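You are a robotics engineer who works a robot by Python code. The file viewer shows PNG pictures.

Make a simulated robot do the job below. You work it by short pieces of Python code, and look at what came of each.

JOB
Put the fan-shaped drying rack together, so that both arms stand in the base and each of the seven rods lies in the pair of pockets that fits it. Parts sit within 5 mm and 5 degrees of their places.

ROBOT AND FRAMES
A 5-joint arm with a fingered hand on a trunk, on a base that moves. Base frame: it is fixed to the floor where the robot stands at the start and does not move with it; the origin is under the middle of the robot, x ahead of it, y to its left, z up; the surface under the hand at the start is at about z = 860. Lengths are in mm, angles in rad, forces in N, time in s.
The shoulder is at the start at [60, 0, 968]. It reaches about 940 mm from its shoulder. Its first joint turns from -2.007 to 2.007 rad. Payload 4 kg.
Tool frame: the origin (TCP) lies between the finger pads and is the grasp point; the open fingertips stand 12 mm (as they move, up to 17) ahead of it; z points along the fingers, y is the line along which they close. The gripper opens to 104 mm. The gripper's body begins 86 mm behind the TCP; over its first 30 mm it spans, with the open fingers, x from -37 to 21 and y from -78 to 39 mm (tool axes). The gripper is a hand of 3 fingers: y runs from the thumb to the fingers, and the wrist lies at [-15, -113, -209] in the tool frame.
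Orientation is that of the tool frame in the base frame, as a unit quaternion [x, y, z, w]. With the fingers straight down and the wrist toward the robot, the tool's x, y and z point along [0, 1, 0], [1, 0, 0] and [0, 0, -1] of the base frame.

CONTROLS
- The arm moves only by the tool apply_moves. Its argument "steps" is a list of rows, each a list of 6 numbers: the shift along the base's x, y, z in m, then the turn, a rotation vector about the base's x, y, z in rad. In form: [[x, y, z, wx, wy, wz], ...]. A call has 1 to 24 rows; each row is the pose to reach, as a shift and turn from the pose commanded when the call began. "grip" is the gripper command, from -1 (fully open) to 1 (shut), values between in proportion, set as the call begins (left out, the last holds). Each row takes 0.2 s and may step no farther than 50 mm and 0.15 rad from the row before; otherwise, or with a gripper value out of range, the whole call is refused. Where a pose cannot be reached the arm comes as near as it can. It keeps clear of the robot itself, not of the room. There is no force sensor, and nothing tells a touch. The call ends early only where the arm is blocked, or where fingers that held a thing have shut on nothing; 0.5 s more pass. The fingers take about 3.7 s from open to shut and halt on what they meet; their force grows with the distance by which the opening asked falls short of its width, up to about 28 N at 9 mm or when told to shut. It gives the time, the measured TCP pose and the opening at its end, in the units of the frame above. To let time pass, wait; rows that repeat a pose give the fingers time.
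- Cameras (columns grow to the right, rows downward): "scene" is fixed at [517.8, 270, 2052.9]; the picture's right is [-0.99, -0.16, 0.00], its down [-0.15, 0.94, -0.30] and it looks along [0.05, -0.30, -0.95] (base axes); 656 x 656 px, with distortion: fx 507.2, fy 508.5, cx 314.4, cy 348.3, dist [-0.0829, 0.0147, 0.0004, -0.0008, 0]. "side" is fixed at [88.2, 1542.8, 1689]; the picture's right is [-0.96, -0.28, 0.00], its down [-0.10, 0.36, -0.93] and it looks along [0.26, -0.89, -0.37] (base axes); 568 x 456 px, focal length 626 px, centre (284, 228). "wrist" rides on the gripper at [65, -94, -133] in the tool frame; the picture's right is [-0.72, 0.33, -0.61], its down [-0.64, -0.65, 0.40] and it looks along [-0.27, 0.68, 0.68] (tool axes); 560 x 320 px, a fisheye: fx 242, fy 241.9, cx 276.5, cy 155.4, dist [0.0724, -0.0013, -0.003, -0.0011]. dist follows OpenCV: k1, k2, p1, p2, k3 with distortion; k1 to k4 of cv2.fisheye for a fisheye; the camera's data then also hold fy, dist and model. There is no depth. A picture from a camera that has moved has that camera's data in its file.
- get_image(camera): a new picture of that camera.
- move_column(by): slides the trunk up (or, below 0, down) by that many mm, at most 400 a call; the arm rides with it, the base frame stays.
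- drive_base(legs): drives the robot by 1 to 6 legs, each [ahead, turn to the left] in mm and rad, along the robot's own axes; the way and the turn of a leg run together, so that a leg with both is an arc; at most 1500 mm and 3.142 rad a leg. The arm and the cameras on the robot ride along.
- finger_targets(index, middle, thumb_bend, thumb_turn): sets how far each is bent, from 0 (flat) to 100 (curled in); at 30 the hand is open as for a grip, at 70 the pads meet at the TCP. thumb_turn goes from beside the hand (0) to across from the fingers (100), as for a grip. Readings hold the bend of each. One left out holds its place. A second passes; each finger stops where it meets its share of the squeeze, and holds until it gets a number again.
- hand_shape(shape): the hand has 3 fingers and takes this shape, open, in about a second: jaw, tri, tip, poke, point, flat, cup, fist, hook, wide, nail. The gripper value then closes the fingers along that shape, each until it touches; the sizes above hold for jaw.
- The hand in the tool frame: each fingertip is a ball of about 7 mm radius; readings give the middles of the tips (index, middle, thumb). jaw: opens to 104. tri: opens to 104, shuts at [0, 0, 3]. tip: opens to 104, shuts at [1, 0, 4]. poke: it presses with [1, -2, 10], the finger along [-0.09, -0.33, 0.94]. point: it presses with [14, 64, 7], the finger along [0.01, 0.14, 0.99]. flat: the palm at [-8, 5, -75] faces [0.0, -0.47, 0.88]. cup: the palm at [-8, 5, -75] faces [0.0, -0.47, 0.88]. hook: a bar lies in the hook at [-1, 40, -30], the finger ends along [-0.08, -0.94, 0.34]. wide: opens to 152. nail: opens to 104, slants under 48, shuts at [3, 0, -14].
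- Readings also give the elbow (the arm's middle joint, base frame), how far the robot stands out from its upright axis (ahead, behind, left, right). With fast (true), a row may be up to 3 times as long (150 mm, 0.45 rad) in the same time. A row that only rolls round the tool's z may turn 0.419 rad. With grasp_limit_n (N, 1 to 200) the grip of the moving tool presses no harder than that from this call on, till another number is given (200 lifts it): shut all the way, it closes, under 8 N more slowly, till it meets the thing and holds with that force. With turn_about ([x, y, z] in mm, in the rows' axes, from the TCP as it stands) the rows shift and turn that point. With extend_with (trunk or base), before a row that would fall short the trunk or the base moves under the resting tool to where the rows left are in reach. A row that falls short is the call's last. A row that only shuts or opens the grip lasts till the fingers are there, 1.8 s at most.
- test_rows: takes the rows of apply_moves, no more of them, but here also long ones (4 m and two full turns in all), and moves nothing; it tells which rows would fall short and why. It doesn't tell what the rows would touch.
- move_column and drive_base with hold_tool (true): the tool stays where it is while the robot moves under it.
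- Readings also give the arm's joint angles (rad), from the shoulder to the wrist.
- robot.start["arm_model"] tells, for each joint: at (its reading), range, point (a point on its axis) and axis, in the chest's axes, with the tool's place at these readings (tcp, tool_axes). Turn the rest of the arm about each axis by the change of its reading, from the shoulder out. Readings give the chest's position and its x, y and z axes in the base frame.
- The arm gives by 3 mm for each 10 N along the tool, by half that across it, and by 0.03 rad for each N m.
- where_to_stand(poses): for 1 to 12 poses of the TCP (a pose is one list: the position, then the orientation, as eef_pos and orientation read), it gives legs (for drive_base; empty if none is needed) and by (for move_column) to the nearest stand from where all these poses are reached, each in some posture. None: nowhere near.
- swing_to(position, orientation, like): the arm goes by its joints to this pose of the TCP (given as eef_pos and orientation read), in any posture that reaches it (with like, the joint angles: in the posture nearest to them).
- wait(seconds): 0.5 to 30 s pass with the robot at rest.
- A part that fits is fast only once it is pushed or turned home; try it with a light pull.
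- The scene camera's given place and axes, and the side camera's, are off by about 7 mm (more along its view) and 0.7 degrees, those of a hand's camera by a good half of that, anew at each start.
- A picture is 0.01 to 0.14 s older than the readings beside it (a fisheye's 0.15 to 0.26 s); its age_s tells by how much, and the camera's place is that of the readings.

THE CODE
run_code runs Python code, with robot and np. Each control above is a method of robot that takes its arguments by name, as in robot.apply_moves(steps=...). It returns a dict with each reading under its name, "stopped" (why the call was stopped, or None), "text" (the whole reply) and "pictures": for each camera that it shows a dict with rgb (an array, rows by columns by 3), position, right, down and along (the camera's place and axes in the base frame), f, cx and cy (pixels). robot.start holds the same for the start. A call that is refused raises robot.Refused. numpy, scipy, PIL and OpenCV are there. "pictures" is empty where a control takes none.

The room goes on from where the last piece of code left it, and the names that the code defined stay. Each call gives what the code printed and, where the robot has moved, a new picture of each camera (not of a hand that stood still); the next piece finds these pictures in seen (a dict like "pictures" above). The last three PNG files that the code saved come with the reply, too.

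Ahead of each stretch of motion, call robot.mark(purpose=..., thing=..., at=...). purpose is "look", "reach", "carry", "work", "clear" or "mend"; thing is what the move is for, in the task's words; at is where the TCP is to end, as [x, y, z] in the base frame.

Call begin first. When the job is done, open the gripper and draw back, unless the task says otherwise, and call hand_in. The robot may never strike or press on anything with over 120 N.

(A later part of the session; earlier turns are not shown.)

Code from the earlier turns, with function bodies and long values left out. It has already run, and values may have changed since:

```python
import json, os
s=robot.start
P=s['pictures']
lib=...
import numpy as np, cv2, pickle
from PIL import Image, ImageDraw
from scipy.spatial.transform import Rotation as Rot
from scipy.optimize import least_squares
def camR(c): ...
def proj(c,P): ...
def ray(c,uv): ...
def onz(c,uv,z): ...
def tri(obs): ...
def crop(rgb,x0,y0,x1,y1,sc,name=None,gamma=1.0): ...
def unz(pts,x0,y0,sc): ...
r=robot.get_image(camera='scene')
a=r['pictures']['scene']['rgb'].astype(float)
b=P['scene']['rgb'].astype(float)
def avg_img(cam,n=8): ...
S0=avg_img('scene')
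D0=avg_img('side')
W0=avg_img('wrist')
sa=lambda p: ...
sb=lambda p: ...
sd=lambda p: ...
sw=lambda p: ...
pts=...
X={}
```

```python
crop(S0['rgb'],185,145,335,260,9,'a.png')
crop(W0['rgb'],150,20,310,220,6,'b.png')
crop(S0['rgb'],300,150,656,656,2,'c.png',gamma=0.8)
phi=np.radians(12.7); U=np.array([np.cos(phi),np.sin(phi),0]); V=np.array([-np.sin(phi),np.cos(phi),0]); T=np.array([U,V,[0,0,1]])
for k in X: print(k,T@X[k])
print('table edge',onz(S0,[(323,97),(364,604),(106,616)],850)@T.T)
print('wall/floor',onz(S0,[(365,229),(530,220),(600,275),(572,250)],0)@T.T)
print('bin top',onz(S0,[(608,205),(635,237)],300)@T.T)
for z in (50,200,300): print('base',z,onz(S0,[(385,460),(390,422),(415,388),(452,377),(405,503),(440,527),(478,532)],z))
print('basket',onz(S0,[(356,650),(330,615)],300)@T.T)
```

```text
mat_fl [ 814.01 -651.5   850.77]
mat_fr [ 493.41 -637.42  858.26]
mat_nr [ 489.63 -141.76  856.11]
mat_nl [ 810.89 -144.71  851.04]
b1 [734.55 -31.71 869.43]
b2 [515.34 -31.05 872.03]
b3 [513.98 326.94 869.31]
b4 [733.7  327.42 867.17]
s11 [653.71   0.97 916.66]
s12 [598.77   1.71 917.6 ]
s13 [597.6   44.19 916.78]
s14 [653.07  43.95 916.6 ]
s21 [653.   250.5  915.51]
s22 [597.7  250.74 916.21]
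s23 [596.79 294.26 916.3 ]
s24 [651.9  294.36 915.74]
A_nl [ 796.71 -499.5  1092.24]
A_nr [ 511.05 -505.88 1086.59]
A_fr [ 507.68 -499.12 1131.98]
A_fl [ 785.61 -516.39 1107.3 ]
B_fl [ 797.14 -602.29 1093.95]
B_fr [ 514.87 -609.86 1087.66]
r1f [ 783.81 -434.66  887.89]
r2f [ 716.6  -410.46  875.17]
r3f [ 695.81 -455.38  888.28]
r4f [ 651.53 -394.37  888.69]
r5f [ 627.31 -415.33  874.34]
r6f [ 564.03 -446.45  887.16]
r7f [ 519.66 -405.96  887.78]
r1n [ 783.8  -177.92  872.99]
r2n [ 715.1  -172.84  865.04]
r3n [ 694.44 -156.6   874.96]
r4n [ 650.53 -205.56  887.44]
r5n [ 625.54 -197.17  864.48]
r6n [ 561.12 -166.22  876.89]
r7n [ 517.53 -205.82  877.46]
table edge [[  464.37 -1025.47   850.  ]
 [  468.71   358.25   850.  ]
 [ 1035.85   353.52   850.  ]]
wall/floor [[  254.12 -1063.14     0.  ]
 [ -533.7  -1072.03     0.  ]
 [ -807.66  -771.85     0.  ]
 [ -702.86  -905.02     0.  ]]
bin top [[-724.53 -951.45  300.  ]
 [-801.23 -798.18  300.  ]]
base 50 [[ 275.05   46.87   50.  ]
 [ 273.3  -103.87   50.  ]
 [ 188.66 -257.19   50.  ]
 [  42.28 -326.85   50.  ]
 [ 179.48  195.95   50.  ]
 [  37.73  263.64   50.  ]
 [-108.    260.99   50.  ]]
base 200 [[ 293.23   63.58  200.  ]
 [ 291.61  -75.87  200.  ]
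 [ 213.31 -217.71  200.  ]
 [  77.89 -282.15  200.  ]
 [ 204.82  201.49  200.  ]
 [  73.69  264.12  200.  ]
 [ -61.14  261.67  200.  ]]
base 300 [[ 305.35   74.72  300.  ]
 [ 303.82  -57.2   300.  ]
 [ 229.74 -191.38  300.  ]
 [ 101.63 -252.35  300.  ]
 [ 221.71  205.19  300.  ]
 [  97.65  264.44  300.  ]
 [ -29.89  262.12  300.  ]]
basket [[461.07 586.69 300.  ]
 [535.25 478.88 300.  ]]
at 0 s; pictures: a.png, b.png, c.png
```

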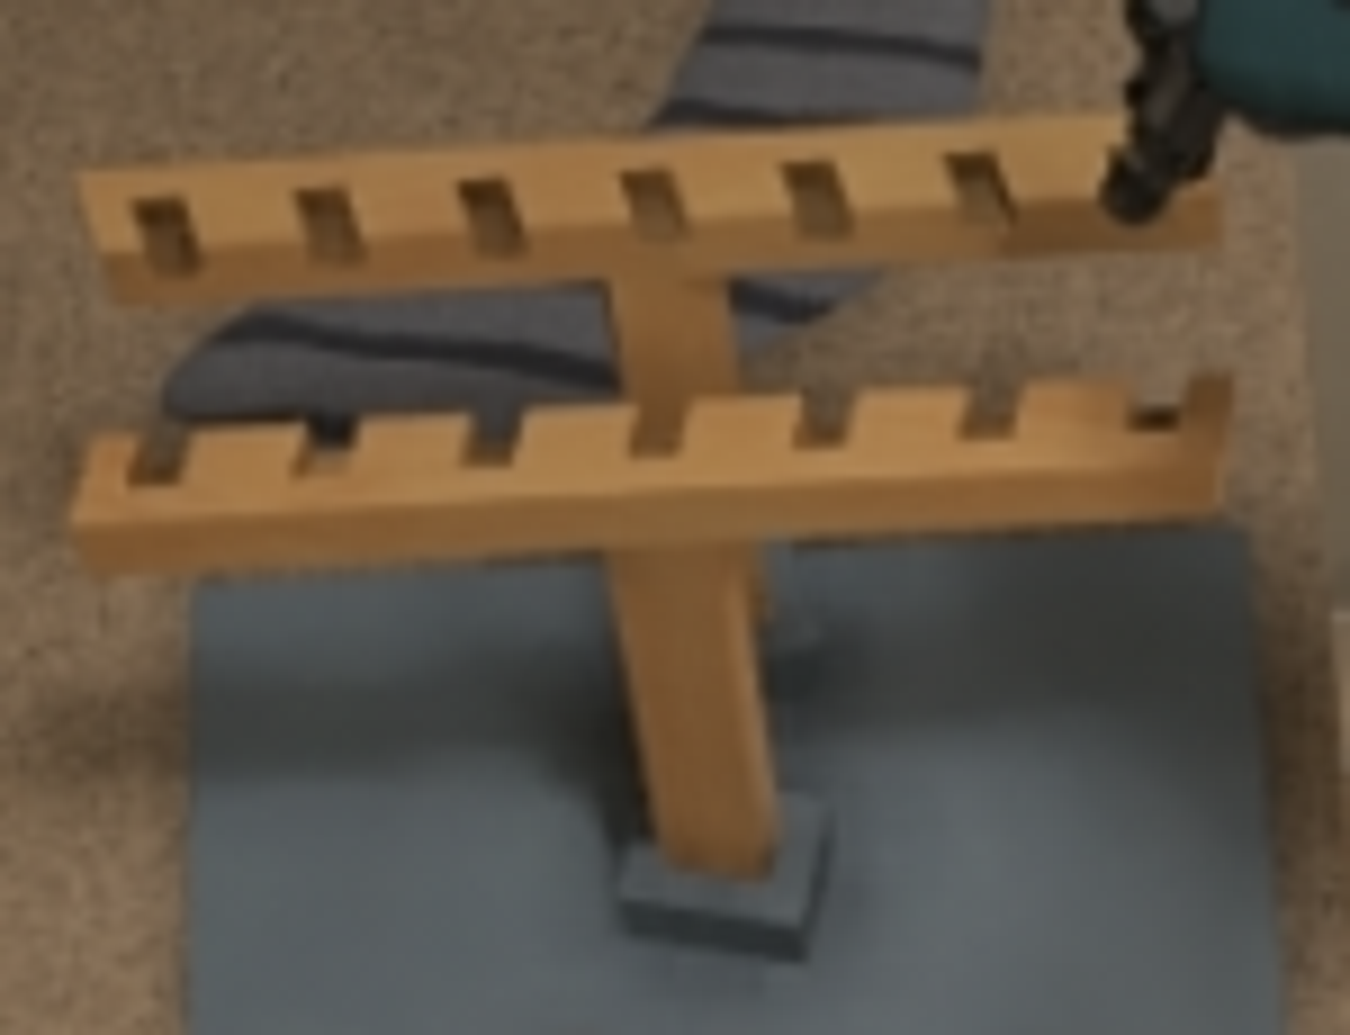

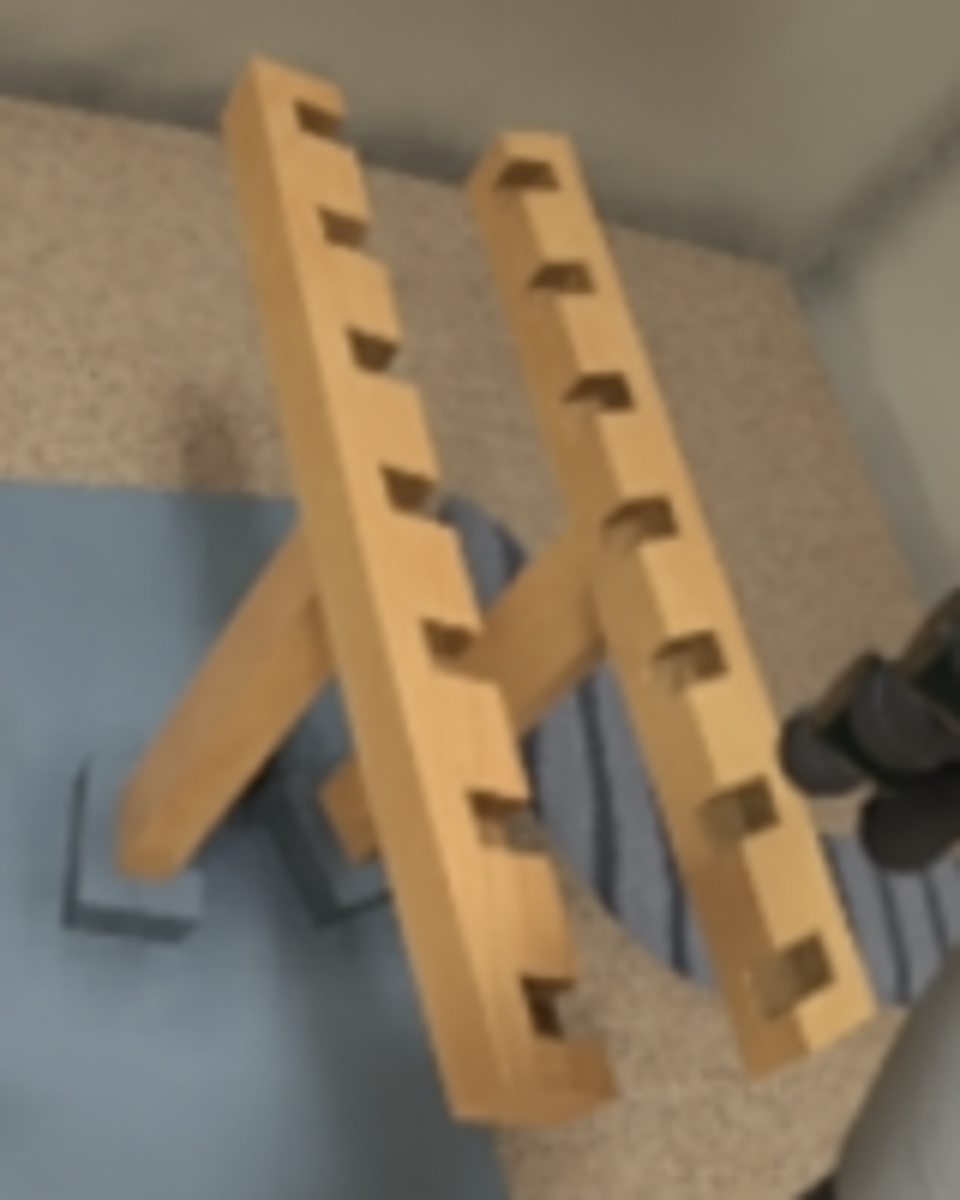

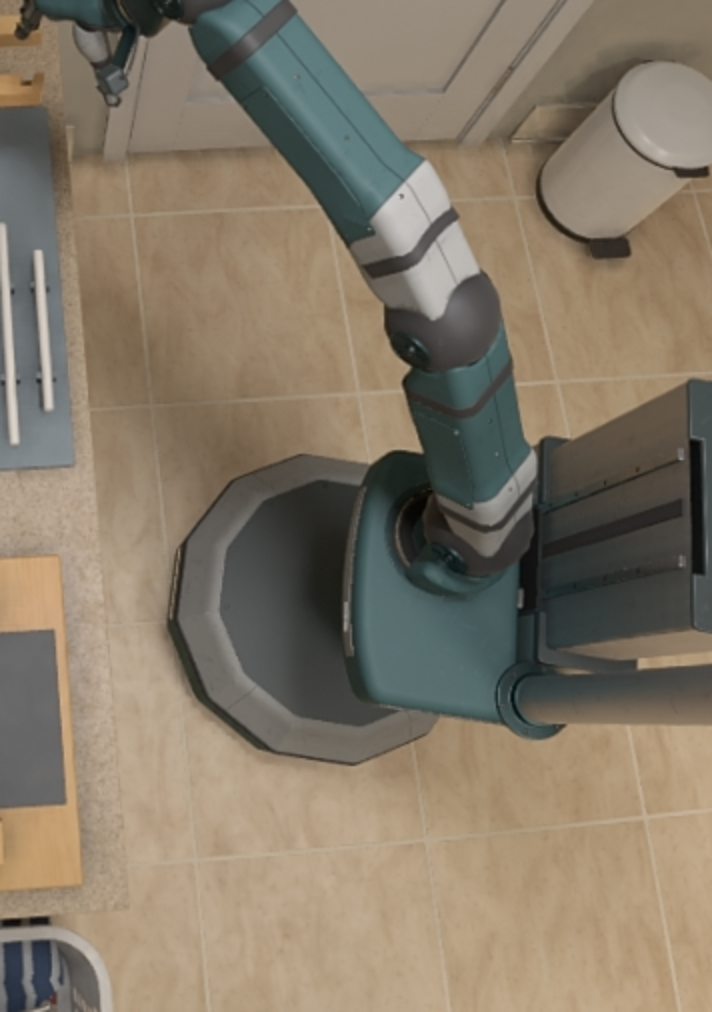

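```python
lib2 = r'''
from scipy.ndimage import map_coordinates, gaussian_filter
phi=np.radians(12.7); U=np.array([np.cos(phi),np.sin(phi),0]); V=np.array([-np.sin(phi),np.cos(phi),0]); T=np.array([U,V,[0,0,1]])
def Rz(a): return Rot.from_euler('z',a,degrees=True).as_matrix()
def RV(v): return Rot.from_rotvec(np.radians(v)).as_matrix()
def totab(c):
    d=dict(c)
    for k in ('position','right','down','along'): d[k]=T@np.asarray(c[k],float)
    return d
def corr(c,dp,dr):
    # correction in the camera's own axes
    R=camR(c); d=dict(c); d['position']=np.asarray(c['position'])+R.T@np.asarray(dp)
    R2=RV(dr).T@R; d['right'],d['down'],d['along']=R2; return d
def g3(p,n): return np.array([p.get(n+k,0.) for k in 'xyz'])
def camof(p,vw):
    c=corr(vw['c'],g3(p,vw['k']+'_p'),g3(p,vw['k']+'_r'))
    if vw['k']=='wrist': c=corr(c,g3(p,vw['n']+'_p'),g3(p,vw['n']+'_r'))
    return c
def rect(w,h,cx=0,cy=0): return np.array([[-w/2,-h/2],[w/2,-h/2],[w/2,h/2],[-w/2,h/2]])+[cx,cy]
def prism_edges(poly,z0,z1,top=True,bot=True,vert=True):
    E=[];n=len(poly)
    for i in range(n):
        a,b=poly[i],poly[(i+1)%n]
        if top:E.append([[*a,z1],[*b,z1]])
        if bot:E.append([[*a,z0],[*b,z0]])
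        if vert:E.append([[*a,z0],[*a,z1]])
    return E
def pose(p,n):
    return RV([p.get(n+'_tx',0),p.get(n+'_ty',0),0])@Rz(p.get(n+'_yaw',0)), g3(p,n+'_')
def arm_geom(p,s):
    # origin: post bottom centre. s=+1: arm A (pockets toward -v), s=-1: arm B
    H=p['H'];hb=p['hb'];k=p['slope'];Lb=p['Lb'];vo=p['vo'];vi=p['vi'];pw=p['pw'];pb=p['pb'];pd=p['pd'];pt=p['pitch']
    post=rect(p['pu'],p['pv']); E=prism_edges(post,0,H-hb,top=False); S=[(post,0,H-hb)]
    f=lambda u,o:[u,s*(k*u+o)]
    par=np.array([f(-Lb,vi),f(Lb,vi),f(Lb,vo),f(-Lb,vo)])
    E+=prism_edges(par,H-hb,H,top=False); S.append((par,H-hb,H-pd))
    out=[f(-Lb,vi)]; u0=-Lb
    for i in range(-3,4):
        a,b=i*pt-pw/2,i*pt+pw/2
        pk=[f(a,vi),[a,s*(k*i*pt+pb-p['bs']*pw/2)],[b,s*(k*i*pt+pb+p['bs']*pw/2)],f(b,vi)]
        out+=pk
        E+=[[[*pk[0],H-pd],[*pk[0],H]],[[*pk[3],H-pd],[*pk[3],H]],[[*pk[0],H-pd],[*pk[3],H-pd]]]
        S.append((np.array([f(u0,vi),f(a,vi),f(a,vo),f(u0,vo)]),H-pd,H)); S.append((np.array([pk[1],pk[2],f(b,vo),f(a,vo)]),H-pd,H)); u0=b
    S.append((np.array([f(u0,vi),f(Lb,vi),f(Lb,vo),f(u0,vo)]),H-pd,H))
    out+=[f(Lb,vi),f(Lb,vo),f(-Lb,vo)]
    E+=prism_edges(np.array(out),0,H,bot=False,vert=False)
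    return E,S
def obj_geom(p,n,cam):
    if n=='mat':
        R,t=pose(p,n); po=rect(p['mw'],p['ml']); E=prism_edges(po,-4,0,bot=False,vert=False); S=[(po,-4,0)]
    elif n.startswith('base'):
        R,t=pose(p,n); po=rect(p['bw'],p['bl']); E=prism_edges(po,-p['bt'],0,bot=False); S=[(po,-p['bt'],0)]
        E+=prism_edges(rect(p['dw'],p['dl']),0,0.5,bot=False,vert=False)
        for s in (-1,1):
            so=rect(p['su'],p['sv'],0,s*p['sd']); E+=prism_edges(so,0,p['sh']); S.append((so,0,p['sh']))
            E+=prism_edges(rect(p['hu'],p['hv'],0,s*p['sd']),0,p['sh'],bot=False,vert=False)
    elif n[:2] in('hA','hB'):
        R,t=pose(p,n); t=np.array([t[0],t[1],p['mat_z']]); po=rect(p['ou'],p['ov']); E=prism_edges(po,0,p['oh']); S=[(po,0,p['oh'])]
    elif n[0] in 'AB':
        R,t=pose(p,n); E,S=arm_geom(p,1 if n[0]=='A' else -1)
    elif n[0]=='r':
        R,t=pose(p,n); L=p['L'+n[1]]; r=p['rr']
        q=R.T@(cam['position']-t); d=np.hypot(q[0],q[2]); e=np.array([q[0],0,q[2]])/d; w=np.array([e[2],0,-e[0]]); y=np.array([0,L/2,0])
        ca=r/d; sa=np.sqrt(1-ca*ca)
        E=[[r*(ca*e+s*sa*w)-y,r*(ca*e+s*sa*w)+y] for s in(-1,1)]
        for s in(-1,1):
            sg=-1 if s*q[1]>L/2 else 1
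            an=np.radians([-36,-12,12,36]); pp=[s*y+r*(sg*np.cos(a)*e+np.sin(a)*w) for a in an]
            E+=[[pp[i],pp[i+1]] for i in range(3)]
        S=[(rect(1.9*r,L),-.95*r,.95*r)]
    return np.array(E,float)@R.T+t,[(n,R,t,)+x for x in S]
def hidden(Pw,C,solids,own):
    h=np.zeros(len(Pw),bool)
    for n,R,t,po,z0,z1 in solids:
        if n[0]=='r' and n==own: continue
        a=(Pw-t)@R; c=(C-t)@R; d=c-a
        cen=po.mean(0); pl=[(np.array([0,0,1.]),z1),(np.array([0,0,-1.]),-z0)]
        for i in range(len(po)):
            e=po[(i+1)%len(po)]-po[i]; nn=np.array([e[1],-e[0]])/np.hypot(*e)
            if nn@(po[i]-cen)<0: nn=-nn
            pl.append((np.array([*nn,0]),nn@po[i]))
        lo=np.zeros(len(a)); hi=np.ones(len(a))
        for nn,o in pl:
            num=(o-0.05)-a@nn; den=d@nn; den=np.where(abs(den)<1e-9,1e-9,den); tt=num/den
            hi=np.where(den>0,np.minimum(hi,tt),hi); lo=np.where(den<0,np.maximum(lo,tt),lo)
        h|=hi>lo
    return h
def samples(p,vw,step=2.5):
    cam=camof(p,vw); G={n:obj_geom(p,n,cam) for n in vw['objs']}; sol=[s for n in G for s in G[n][1]]
    Hh,Ww=vw['c']['rgb'].shape[:2]; out={}
    for n,(E,_) in G.items():
        a=proj(cam,E[:,0]); b=proj(cam,E[:,1]); ln=np.linalg.norm(a-b,axis=1); ln=np.nan_to_num(ln).clip(0,900)
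        idx=[];tt=[]
        for i,l in enumerate(ln):
            if n[0]=='r' and i>=2: idx.append(i); tt.append(.5); continue
            if l<3.5: continue
            m=int(min(max(1,(l-3)/step),30)); idx+=[i]*m; tt+=list((1.5+(l-3)*(np.arange(m)+.5)/m)/l)
        if not idx: continue
        idx=np.array(idx);tt=np.array(tt); Pw=E[idx,0]+(E[idx,1]-E[idx,0])*tt[:,None]
        uv=proj(cam,Pw); tg=proj(cam,Pw+(E[idx,1]-E[idx,0])*1e-3)-uv; tg/=np.linalg.norm(tg,axis=1,keepdims=True)+1e-12
        dd=Pw-cam['position']; dd/=np.linalg.norm(dd,axis=1,keepdims=True)
        ok=~hidden(Pw,cam['position'],sol,n)&(uv[:,0]>3)&(uv[:,0]<Ww-4)&(uv[:,1]>3)&(uv[:,1]<Hh-4)&(dd@cam['along']>0.4)
        if vw['k']=='wrist': ok&=np.hypot(uv[:,0]-cam['cx'],uv[:,1]-cam['cy'])<277
        for poly in vw.get('mask',[]):
            pc=np.array(poly,np.float32); ok&=np.array([cv2.pointPolygonTest(pc,(float(x),float(y)),False)<0 for x,y in np.nan_to_num(uv)])
        if 'bm' in vw:
            ii=np.nan_to_num(uv).round().astype(int); ok&=~vw['bm'][ii[:,1].clip(0,Hh-1),ii[:,0].clip(0,Ww-1)]
        if ok.any(): out[n]=dict(idx=idx[ok],t=tt[ok],uv=uv[ok],nr=np.stack([-tg[ok,1],tg[ok,0]],1))
    return out
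def measure(p,vw,rng=2.0,thr=4.0):
    if 'sp' not in vw:
        from scipy.ndimage import spline_filter
        vw['sp']=[spline_filter(gaussian_filter(np.asarray(vw['c']['rgb'],float)[...,k],0.5)) for k in range(3)]
    sm=samples(p,vw); out={}
    ss=np.arange(-rng-1,rng+1.01,0.125)
    for n,d in sm.items():
        if n in vw.get('skip',()): continue
        uv,nr=d['uv'],d['nr']; tg=np.stack([nr[:,1],-nr[:,0]],1); pr=0
        for o in (-.8,0,.8):
            q=uv[:,None]+nr[:,None]*ss[None,:,None]+o*tg[:,None]
            pr=pr+np.stack([map_coordinates(s,[q[...,1],q[...,0]],prefilter=False,mode='nearest') for s in vw['sp']],-1)/3
        g=np.linalg.norm(pr[:,8:]-pr[:,:-8],axis=2); s2=ss[4:-4]
        pk=np.zeros_like(g,bool); pk[:,1:-1]=(g[:,1:-1]>=g[:,:-2])&(g[:,1:-1]>g[:,2:]); pk&=(abs(s2)<=rng)[None]
        sc=np.where(pk,g*np.exp(-.5*(s2/(0.8*rng))**2)[None],0); j=sc.argmax(1).clip(1,len(s2)-2); ii=np.arange(len(j))
        a,b,c=g[ii,j-1],g[ii,j],g[ii,j+1]; off=s2[j]+0.125*np.clip(.5*(a-c)/(a-2*b+c-1e-9),-1,1)
        ok=(sc.max(1)>0)&(b>thr)
        if ok.any(): out[n]=dict(idx=d['idx'][ok],t=d['t'][ok],nr=nr[ok],m=(uv+nr*off[:,None])[ok],w=np.clip(b[ok]/30,0.1,1))
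    return out
def fit(p,views,free,prior={},rngs=(2.5,1.5,1.0),extra=None,verbose=True,sig=0.35):
    p=dict(p)
    for k in free: p.setdefault(k,0.)
    for rng in rngs:
        M=[measure(p,v,rng) for v in views]
        def rv(q,v,m):
            cam=camof(q,v); r=[np.zeros(0)]
            for n,d in m.items():
                E=obj_geom(q,n,cam)[0]; Pw=E[d['idx'],0]+(E[d['idx'],1]-E[d['idx'],0])*d['t'][:,None]
                r.append(((proj(cam,Pw)-d['m'])*d['nr']).sum(1)*d['w']/sig)
            return np.concatenate(r)
        class Tr(dict):
            def __getitem__(s,k): s.used.add(k); return dict.__getitem__(s,k)
            def get(s,k,d=None): s.used.add(k); return dict.get(s,k,d)
        blocks=[(lambda q,v=v,m=m:rv(q,v,m),True) for v,m in zip(views,M)]
        blocks.append((lambda q:np.array([(q[k]-prior[k][0])/prior[k][1] for k in free if k in prior]),False))
        if extra: blocks.append((lambda q:np.asarray(extra(q),float),False))
        for it in range(3):
            A=np.eye(len(free))*1e-3; bb=np.zeros(len(free)); st=[]
            for f,rob in blocks:
                q=Tr(p); q.used=set(); r0=f(q)
                if len(r0)==0: continue
                ks=[i for i,k in enumerate(free) if k in q.used]; J=np.zeros((len(r0),len(ks)))
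                for j,i in enumerate(ks):
                    q=dict(p); q[free[i]]+=1e-3; J[:,j]=(f(q)-r0)/1e-3
                w=1/(1+(r0/max(1,rng*.8))**2) if rob else np.ones(len(r0))
                A[np.ix_(ks,ks)]+=J.T@(J*w[:,None]); bb[ks]+=J.T@(r0*w)
                if rob: st.append((len(r0),round(float(np.median(abs(r0))*sig),2)))
            dx=-np.linalg.solve(A,bb)
            for k,d in zip(free,dx): p[k]+=d
    sdv=np.sqrt(np.diag(np.linalg.inv(A)))
    if verbose: print(st); print(', '.join(f'{k}={p[k]:.2f}({s:.2f})' for k,s in zip(free,sdv)))
    return p
def overlay(p,vw,box,sc,name,gamma=1.0):
    x0,y0,x1,y1=box; im=crop(vw['c']['rgb'],x0,y0,x1,y1,sc,gamma=gamma); dr=ImageDraw.Draw(im)
    for n,d in samples(p,vw,1.5).items():
        for x,y in (d['uv']-[x0,y0]+.5)*sc-.5: dr.ellipse([x-1,y-1,x+1,y+1],fill=(255,0,0) if n[0]=='r' else (0,255,0))
    if name: im.save(name)
    return im
def camkeys(n): return [n+'_'+a+b for a in 'pr' for b in 'xyz']
def camprior(n,sp,sr): return {k:(0,sp if k[-2]=='p' else sr) for k in camkeys(n)}
'''
open('lib2.py','w').write(lib2); exec(lib2)
# point-based start for the camera corrections
cams={id(S0):'scene',id(D0):'side',id(W0):'wrist'}
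keys=[k for k in pts if k not in('A_fr','A_fl')]
CT={'scene':totab(S0),'side':totab(D0),'wrist':totab(W0)}
def res(x):
    cc={n:corr(CT[n],x[6*i:6*i+3],x[6*i+3:6*i+6]) for i,n in enumerate(CT)}
    Q=x[18:].reshape(-1,3); r=[]
    for k,q in zip(keys,Q):
        for c,uv in pts[k]: r+=list((proj(cc[cams[id(c)]],q)[0]-uv)/0.5)
    r+=list(x[:18]/np.array([5,5,8,.5,.5,.5]*2+[3,3,4,.3,.3,.3]))
    Z=dict(zip(keys,Q[:,2]))
    for g in (['mat_fl','mat_fr','mat_nr','mat_nl'],['b1','b2','b3','b4'],[k for k in keys if k[0]=='s'],['A_nl','A_nr','B_fl','B_fr'],[f'r{i}{e}' for i in (1,3,4,6,7) for e in 'fn']):
        z=np.array([Z[k] for k in g]); r+=list((z-z.mean())/0.5)
    return np.array(r)
o=least_squares(res,np.r_[np.zeros(18),np.array([T@X[k] for k in keys]).ravel()],loss='soft_l1')
print(o.x[:18].reshape(3,6),o.cost)
X2=dict(zip(keys,o.x[18:].reshape(-1,3)))
for k in keys: print(k,X2[k])
cam0=o.x[:18].copy()
print('shelf',T@tri([(S0,(137,20)),(D0,(204,64))])[0],T@tri([(S0,(102,596)),(D0,(128,120))])[0])
```

```text
[[-0.71  0.96 -9.68 -0.53 -0.04 -0.53]
 [ 0.09 -1.8   2.56  0.08 -0.18  0.34]
 [-0.62  0.76  1.36 -0.16 -0.08  0.13]] 11.266846823826375
mat_fl [ 815.94 -623.35  868.39]
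mat_fr [ 497.31 -623.57  868.35]
mat_nr [ 493.69 -125.91  868.44]
mat_nl [ 811.12 -124.45  868.36]
b1 [735.41 -13.88 884.95]
b2 [518.54 -15.64 884.96]
b3 [515.29 341.09 884.89]
b4 [732.46 343.27 884.89]
s11 [655.14  17.32 930.83]
s12 [600.85  17.38 930.86]
s13 [599.54  59.85 930.8 ]
s14 [654.37  60.03 930.83]
s21 [653.01 265.57 930.81]
s22 [598.47 265.42 930.84]
s23 [597.39 308.76 930.88]
s24 [651.85 309.25 930.87]
A_nl [ 799.96 -494.79 1093.63]
A_nr [ 513.31 -495.99 1093.58]
B_fl [ 800.85 -598.   1093.82]
B_fr [ 518.55 -602.04 1093.65]
r1f [ 786.5  -428.15  890.45]
r2f [ 719.39 -403.99  877.85]
r3f [ 698.7  -448.89  890.56]
r4f [ 654.49 -388.31  890.57]
r5f [ 630.08 -408.65  877.85]
r6f [ 567.07 -439.47  890.57]
r7f [ 522.8  -399.55  890.6 ]
r1n [ 784.4  -157.48  890.43]
r2n [ 716.83 -153.79  880.51]
r3n [ 696.29 -137.87  890.47]
r4n [ 653.27 -199.72  890.36]
r5n [ 628.48 -178.98  878.91]
r6n [ 564.63 -149.18  890.49]
r7n [ 521.58 -189.02  890.49]
shelf [ 830.04 -675.54 1415.28] [ 822.02  236.02 1417.23]
at 0 s; pictures: none, as the robot has not moved
```

```python
p={}
for i,n in enumerate(CT):
    for k,v in zip(camkeys(n),cam0[6*i:6*i+6]): p[k]=v
p.update(mat_x=654.5,mat_y=-374.3,mat_z=868.4,mat_yaw=0.45,mw=318,ml=498,
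 base_x=625.4,base_y=163.7,base_z=884.9,base_yaw=0.5,bw=217,bl=357,bt=20,dw=190,dl=195,su=54.5,sv=43,sd=124.3,sh=46,hu=30.5,hv=19,
 H=225,hb=24,slope=0.25,Lb=139,vo=13,vi=-14,pw=14,pb=2,bs=0.25,pd=13,pitch=40,pu=30,pv=18,
 A_x=657,A_y=-509,A_z=868.4,A_yaw=-13.6,B_x=658,B_y=-587,B_z=868.4,B_yaw=14.5,
 hA_x=657,hA_y=-509,hA_yaw=-13.6,hB_x=658,hB_y=-587,hB_yaw=14.5,ou=54,ov=42,oh=20,rr=6)
for i in range(1,8):
    c=(X2[f'r{i}f']+X2[f'r{i}n'])/2
    p.update({f'r{i}_x':c[0],f'r{i}_y':c[1],f'r{i}_z':c[2],f'r{i}_yaw':0.45,f'L{i}':np.linalg.norm(X2[f'r{i}f']-X2[f'r{i}n'])})
rods=[f'r{i}' for i in range(1,8)]
O0=['mat','base','A','B','hA','hB']+rods
vS0=dict(n='S0',k='scene',c=CT['scene'],objs=O0,mask=[[(305,135),(340,130),(340,180),(305,175)]])
vD0=dict(n='D0',k='side',c=CT['side'],objs=O0)
vW0=dict(n='W0',k='wrist',c=CT['wrist'],objs=O0,mask=[[(277,140),(350,88),(560,130),(560,320),(215,320),(218,270),(245,243),(290,208),(300,185),(300,168),(280,156)]])
overlay(p,vS0,(180,145,345,395),5,'a.png');overlay(p,vD0,(170,150,320,395),5,'b.png');overlay(p,vW0,(0,20,310,280),4,'c.png');
```

```text
at 0 s; pictures: a.png, b.png, c.png
```

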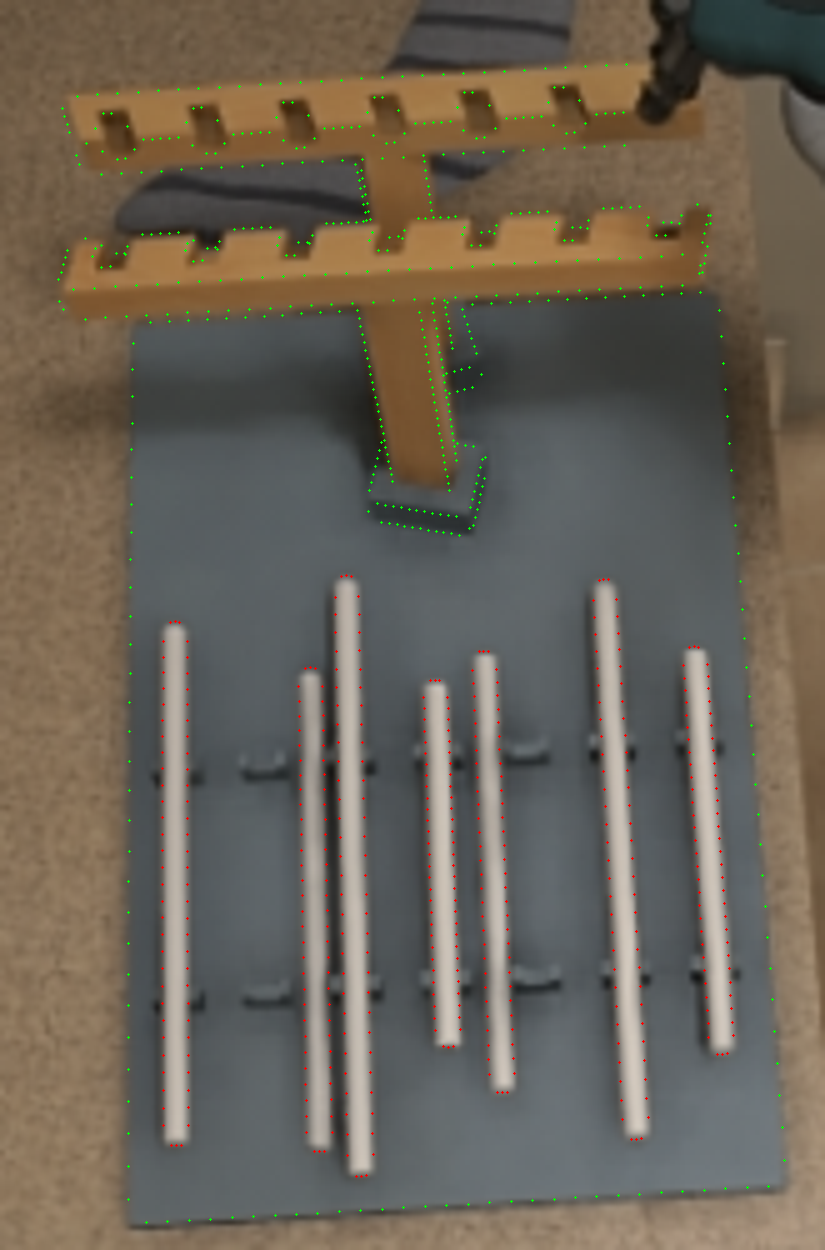

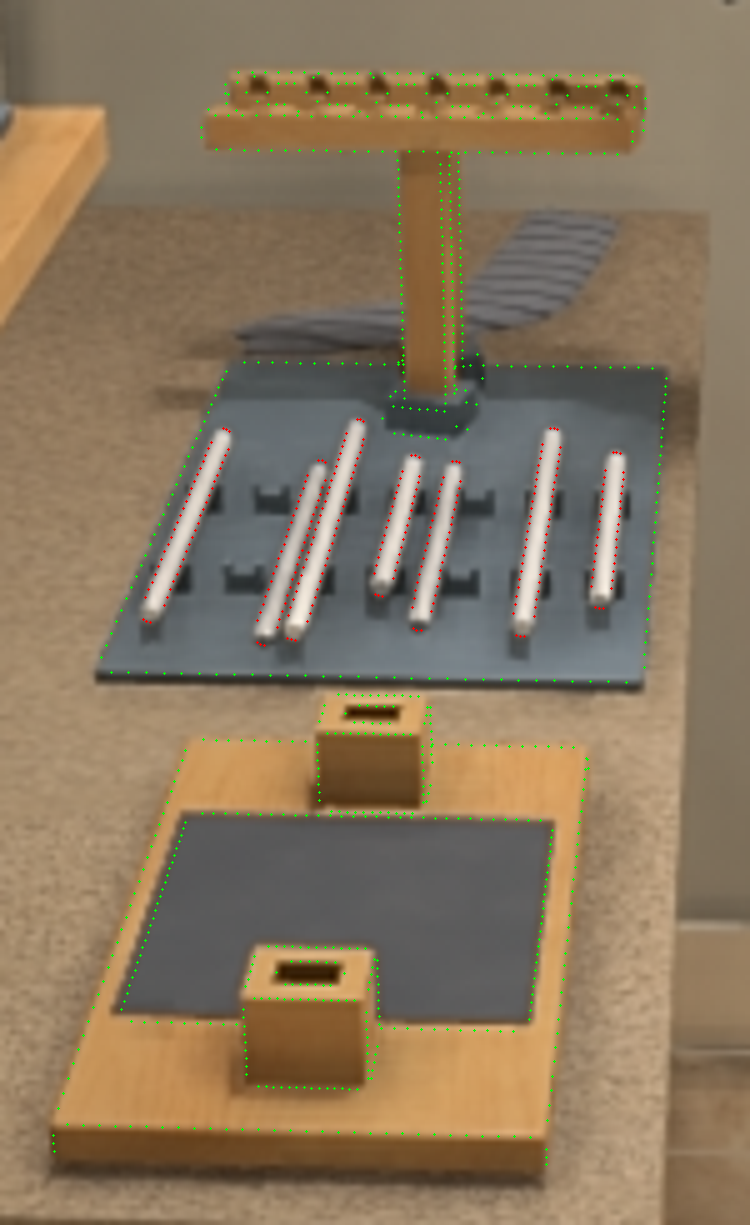

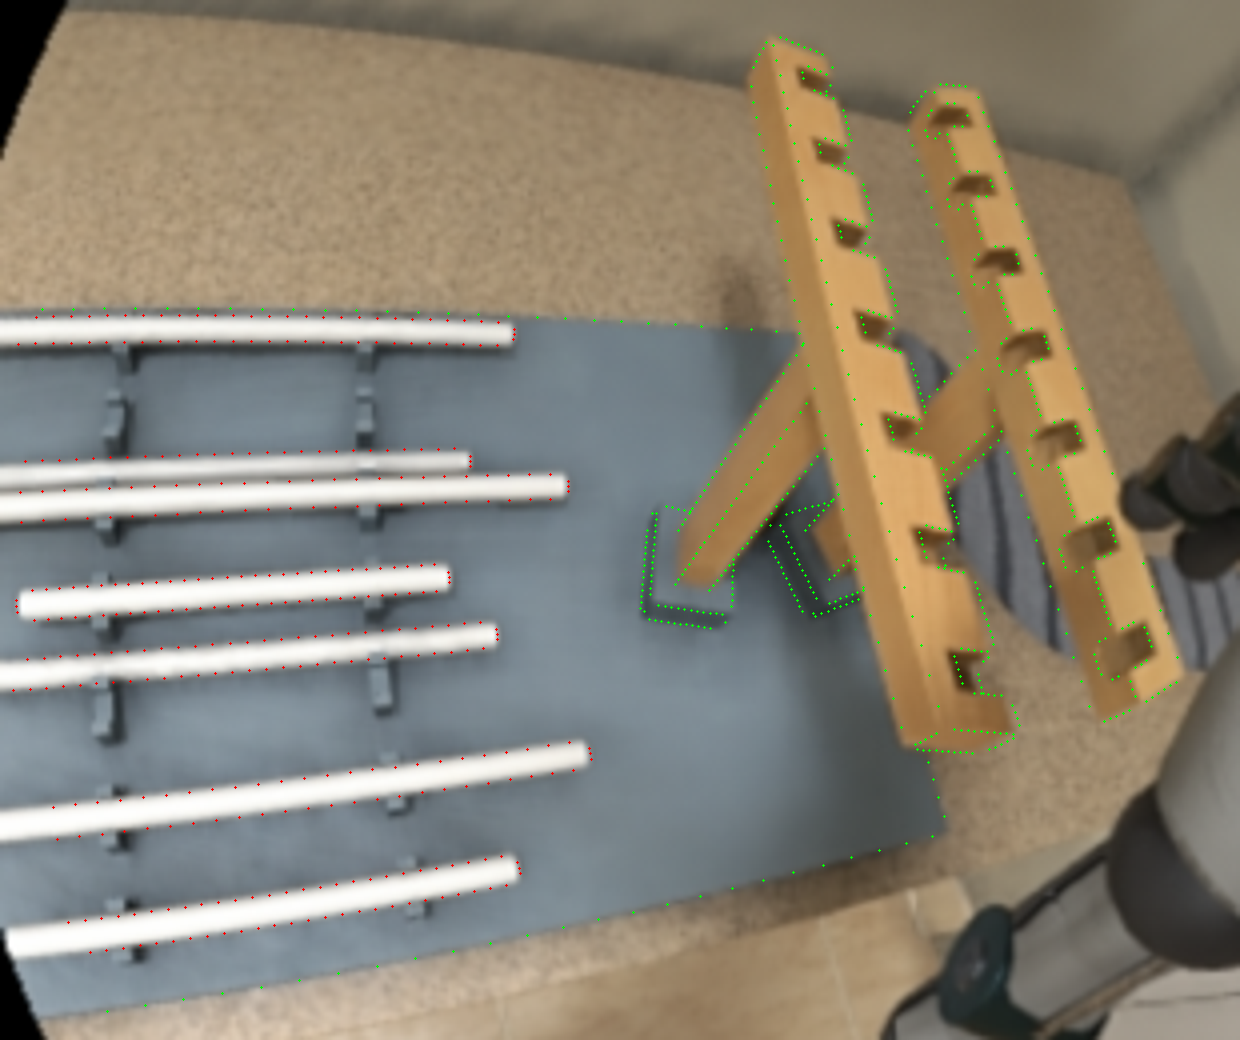

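```python
import time
shape_keys='mw ml bw bl dw dl su sv sd sh hu hv H hb slope Lb vo vi pw pb bs pd pitch pu pv ou ov oh rr'.split()+[f'L{i}' for i in range(1,8)]
def ok_(n,ks): return [n+'_'+k for k in ks.split()]
pose_keys=ok_('mat','x y z yaw')+ok_('base','x y z yaw')+ok_('A','x y yaw tx ty')+ok_('B','x y yaw tx ty')+ok_('hA','x y yaw')+ok_('hB','x y yaw')+sum([ok_(r,'x y z yaw') for r in rods],[])
prior={**camprior('scene',5,.5),**camprior('side',5,.5),**camprior('wrist',3,.3),'scene_pz':(0,9),'side_pz':(0,9),'wrist_pz':(0,5),'bs':(.25,.2),'pd':(12,3)}
for n in 'AB':
    prior[n+'_tx']=(0,.7);prior[n+'_ty']=(0,.7)
t0=time.time()
p1=fit(p,[vS0,vD0,vW0],camkeys('scene')+camkeys('side')+camkeys('wrist')+shape_keys+pose_keys,prior,rngs=(2.5,2,1.5,1,1))
print(time.time()-t0)
overlay(p1,vS0,(185,145,335,260),8,'a.png');overlay(p1,vS0,(225,420,350,605),6,'b.png');overlay(p1,vW0,(150,20,310,220),6,'c.png');
```

```text
[(1223, 0.1), (828, 0.14), (879, 0.09)]
scene_px=-3.37(2.53), scene_py=3.90(2.79), scene_pz=-10.36(4.25), scene_rx=-0.49(0.08), scene_ry=0.00(0.09), scene_rz=-0.57(0.14), side_px=-1.05(4.02), side_py=-2.52(3.05), side_pz=5.90(7.28), side_rx=0.02(0.04), side_ry=-0.20(0.13), side_rz=0.47(0.09), wrist_px=0.25(2.42), wrist_py=2.09(2.48), wrist_pz=2.38(3.63), wrist_rx=0.08(0.11), wrist_ry=-0.45(0.10), wrist_rz=0.31(0.11), mw=320.37(1.42), ml=501.46(2.26), bw=215.49(0.96), bl=354.96(1.57), dw=195.34(0.87), dl=189.62(0.85), su=53.45(0.33), sv=41.92(0.29), sd=124.58(0.55), sh=45.17(0.30), hu=30.25(0.52), hv=18.13(0.37), H=224.27(3.29), hb=23.33(0.21), slope=0.24(0.01), Lb=138.19(0.70), vo=13.13(0.31), vi=-13.03(0.29), pw=12.79(0.17), pb=2.78(0.32), bs=0.26(0.07), pd=12.15(0.43), pitch=40.05(0.21), pu=30.04(0.29), pv=18.22(0.34), ou=53.28(0.67), ov=41.30(0.54), oh=24.62(0.52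), rr=5.34(0.04), L1=267.21(1.33), L2=246.63(1.26), L3=307.78(1.49), L4=187.59(0.95), L5=227.15(1.17), L6=287.14(1.39), L7=207.39(1.10), mat_x=656.53(2.84), mat_y=-374.44(3.31), mat_z=868.59(3.83), mat_yaw=0.54(0.15), base_x=628.23(2.48), base_y=165.53(3.00), base_z=887.21(3.75), base_yaw=0.52(0.15), A_x=658.22(2.99), A_y=-507.19(3.63), A_yaw=-12.80(0.53), A_tx=-0.13(0.19), A_ty=-0.16(0.10), B_x=658.78(3.12), B_y=-586.75(3.93), B_yaw=13.81(0.53), B_tx=-0.06(0.22), B_ty=-0.13(0.12), hA_x=657.87(3.00), hA_y=-506.62(3.62), hA_yaw=-13.50(0.60), hB_x=658.31(3.13), hB_y=-586.73(3.88), hB_yaw=13.86(1.45), r1_x=787.51(2.96), r1_y=-291.49(3.18), r1_z=890.08(3.79), r1_yaw=0.54(0.16), r2_x=720.11(2.83), r2_y=-278.13(3.14), r2_z=876.55(3.83), r2_yaw=0.46(0.16), r3_x=699.88(2.80), r3_y=-292.09(3.15), r3_z=889.47(3.79), r3_yaw=0.52(0.15), r4_x=655.66(2.73), r4_y=-292.36(3.14), r4_z=890.24(3.78), r4_yaw=0.45(0.16), r5_x=631.26(2.71), r5_y=-293.02(3.14), r5_z=876.16(3.83), r5_yaw=0.40(0.16), r6_x=567.88(2.64), r6_y=-292.94(3.13), r6_z=890.45(3.79), r6_yaw=0.47(0.15), r7_x=523.92(2.61), r7_y=-293.43(3.13), r7_z=890.22(3.81), r7_yaw=0.45(0.16)
9.205795049667358
at 0 s; pictures: a.png, b.png, c.png
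```

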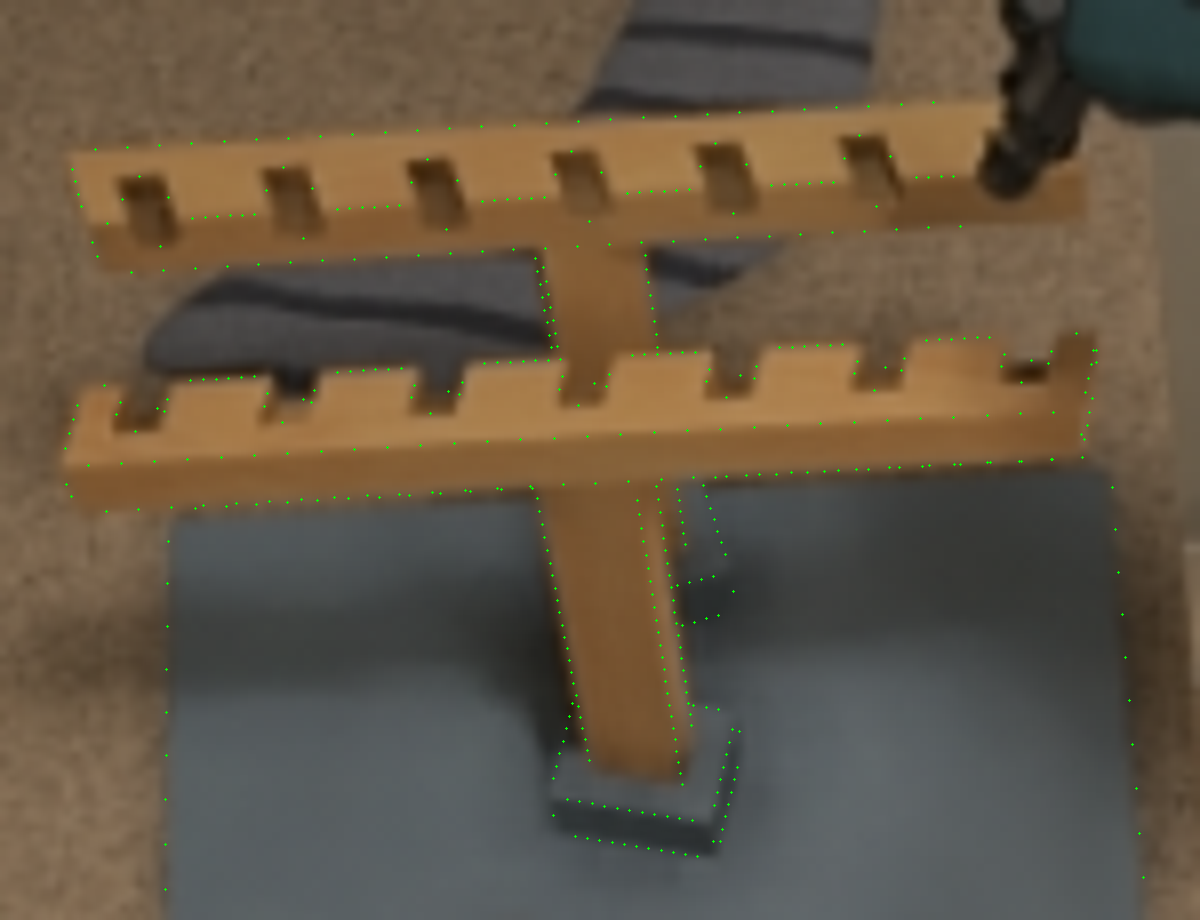

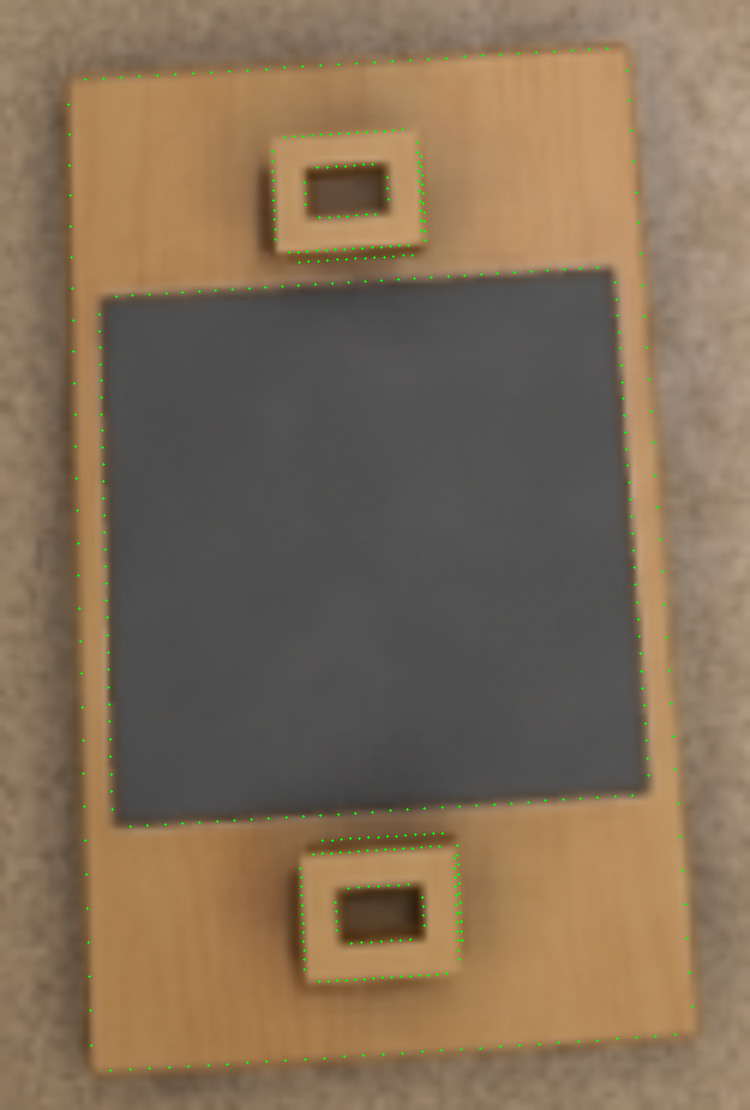

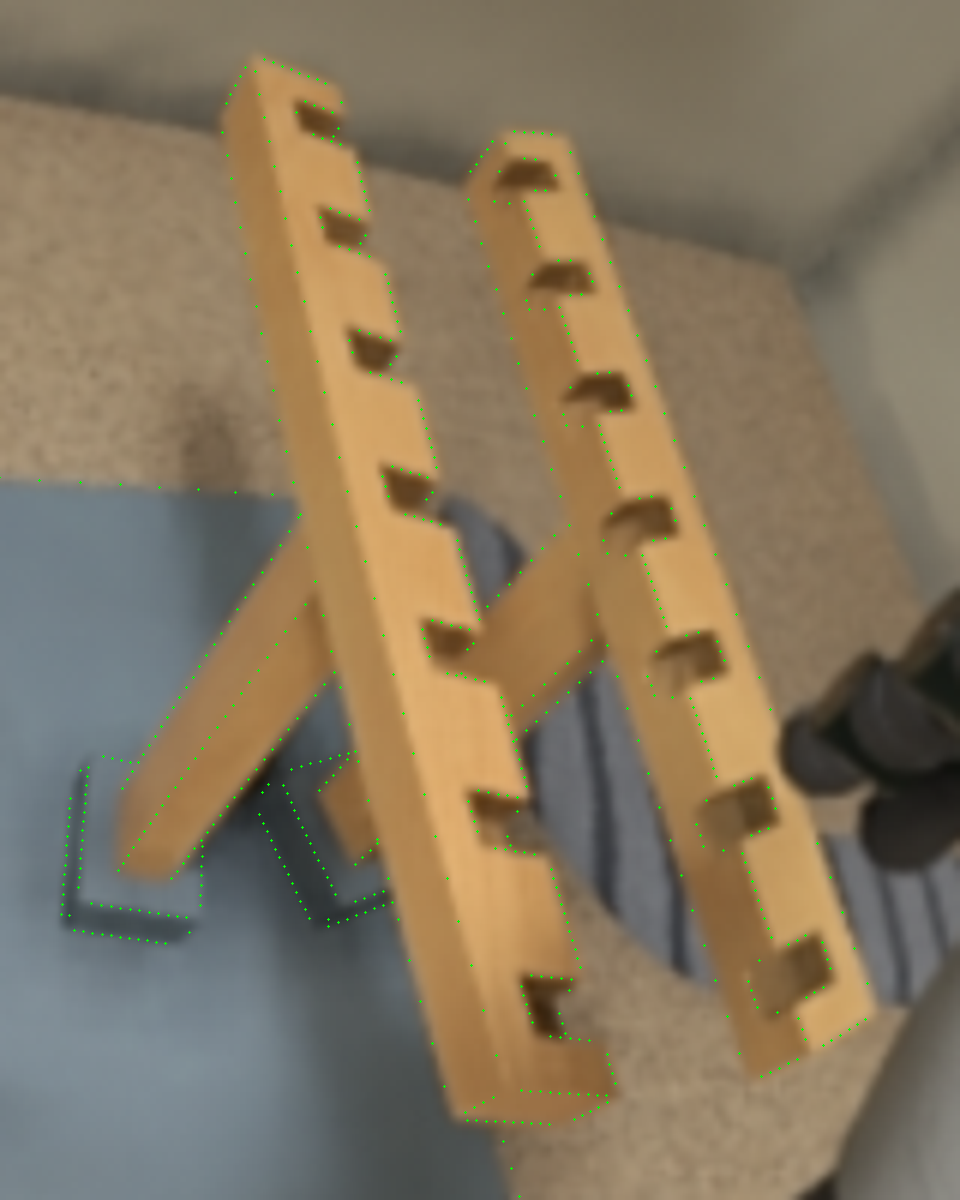

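```python
p=p1
cS=camof(p,vS0); cD=camof(p,vD0)
print('orange top corner',tri([(cS,(232,636)),(cD,(183,45))]))
print('orange low corner',tri([(cS,(232,636)),(cD,(191,172))]))
print('white',tri([(cS,(137,20)),(cD,(204,64))]),tri([(cS,(102,596)),(cD,(128,120))]))
print('table corner',tri([(cS,(364,604)),(cD,(302,397))]),tri([(cS,(323,97)),(cD,(312,193))]))
print('chest (base frame)',onz(cS,[(479,498),(472,460),(490,380),(565,520),(548,502),(582,502),(510,376)],830)@T)
print('floor seen to',onz(cS,[(360,655),(500,655),(655,655)],0))
lib3=r'''
AM=robot.start['arm_model']; JI=[0,1,3,5,6]
def fk_chest(q):
    R=np.eye(3); t=np.zeros(3); pts=[]
    for j,a in zip(JI,q):
        ax=np.array(AM['axis'][j]); ax=ax/np.linalg.norm(ax); pt=np.array(AM['point'][j]); pts.append(R@pt+t)
        Rj=Rot.from_rotvec(ax*(a-AM['at'][j])).as_matrix(); t=t+R@(pt-Rj@pt); R=R@Rj
    u,_,vt=np.linalg.svd(np.array(AM['tool_axes']).T)
    return R@np.array(AM['tcp'])+t,R@u@vt,np.array(pts)
def chest_of(r):
    u,_,vt=np.linalg.svd(np.array(r['chest axes']).T)
    return T@np.array(r['chest position']),T@u@vt
def fk(q,ch):
    t,R,pts=fk_chest(q); return ch[0]+ch[1]@t,ch[1]@R,pts@ch[1].T+ch[0]
def q_of(r): return np.array(r['joint angles'])[JI]
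def tcp_of(r): return T@np.array(r['eef_pos']),T@Rot.from_quat(r['orientation']).as_matrix()
QLO=np.array([AM['range'][j][0] for j in JI]);QHI=np.array([AM['range'][j][1] for j in JI])
def ik(pos,R,ch,q0,wr=30.):
    def f(q):
        t,Rq,_=fk(q,ch); return np.r_[t-pos,wr*Rot.from_matrix(Rq@R.T).as_rotvec()]
    o=least_squares(f,np.clip(q0,QLO+1e-3,QHI-1e-3),bounds=(QLO,QHI)); return o.x,o.fun[:3],np.degrees(o.fun[3:]/wr)
def Rside(yaw): return Rz(yaw)@np.array([[0,0,1.],[0,-1,0],[1,0,0]]).T
'''
open('lib3.py','w').write(lib3); exec(lib3)
ch=chest_of(s); q=q_of(s); t,R,pp=fk(q,ch); print(t,tcp_of(s)[0]); print(pp); print('wrist in tool',R.T@(pp[3]-t),'roll axis in tool',R.T@(T@np.array(AM['axis'][6])))
for sdist in (150,170,183,200):
    ch1=(ch[0]+ch[1][:,0]*sdist,ch[1]); print(sdist,ik(np.array([658,-507,970.]),Rside(-13.4),ch1,[.6,.6,1.8,-.8,1.5]))
crop(D0['rgb'],390,40,568,456,3,'a.png')
crop(D0['rgb'],270,50,380,170,8,'b.png')
crop(S0['rgb'],295,100,445,220,7,'c.png')
```

```text
orange top corner (array([ 670.23,  272.08, 1569.08]), [array([-27.61,   8.35]), array([13.25,  2.37])])
orange low corner (array([ 683.77,  318.01, 1338.63]), [array([-1.5 ,  0.39]), array([1.01, 0.15])])
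white (array([ 832.69, -651.77, 1423.15]), [array([-0.58,  0.01]), array([0.29, 0.05])]) (array([ 821.43,  250.08, 1425.75]), [array([-0.75,  0.22]), array([0.41, 0.14])])
table corner (array([466.8 , 374.48, 859.85]), [array([ 0.29, -0.04]), array([-0.3 ,  0.02])]) (array([  476.05, -1004.35,   854.04]), [array([ 0.16, -0.03]), array([-0.12,  0.02])])
chest (base frame) [[ 133.97  200.69  830.  ]
 [ 158.55  114.75  830.  ]
 [ 129.39  -90.62  830.  ]
 [ -76.56  220.16  830.  ]
 [ -32.98  184.77  830.  ]
 [-116.65  172.52  830.  ]
 [  78.94 -109.58  830.  ]]
floor seen to [[ 422.78  706.16    0.  ]
 [ -98.21  745.1     0.  ]
 [-701.67  803.59    0.  ]]
[ 493.27 -459.22 1203.25] [ 493.78 -459.4  1202.9 ]
[[  57.83  -13.13  868.6 ]
 [  57.83  -13.13  968.6 ]
 [ 188.44 -153.59 1251.06]
 [ 404.95 -386.39 1412.46]
 [ 433.65 -417.26 1356.56]]
wrist in tool [ -15.08 -113.47 -209.21] roll axis in tool [0.  0.6 0.8]
150 (array([ 0.63,  0.52,  2.1 , -1.05,  1.57]), array([-0.03, -0.03,  0.  ]), array([-0.03,  0.03,  1.82]))
170 (array([ 0.64,  0.49,  2.16, -1.08,  1.57]), array([-0.01, -0.01, -0.  ]), array([-0.01,  0.01,  0.76]))
183 (array([ 0.66,  0.47,  2.19, -1.1 ,  1.57]), array([-0., -0., -0.]), array([-0.  ,  0.  ,  0.04]))
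200 (array([ 0.67,  0.45,  2.24, -1.12,  1.57]), array([0.02, 0.02, 0.  ]), array([ 0.01, -0.02, -0.94]))
at 0 s; pictures: a.png, b.png, c.png
```

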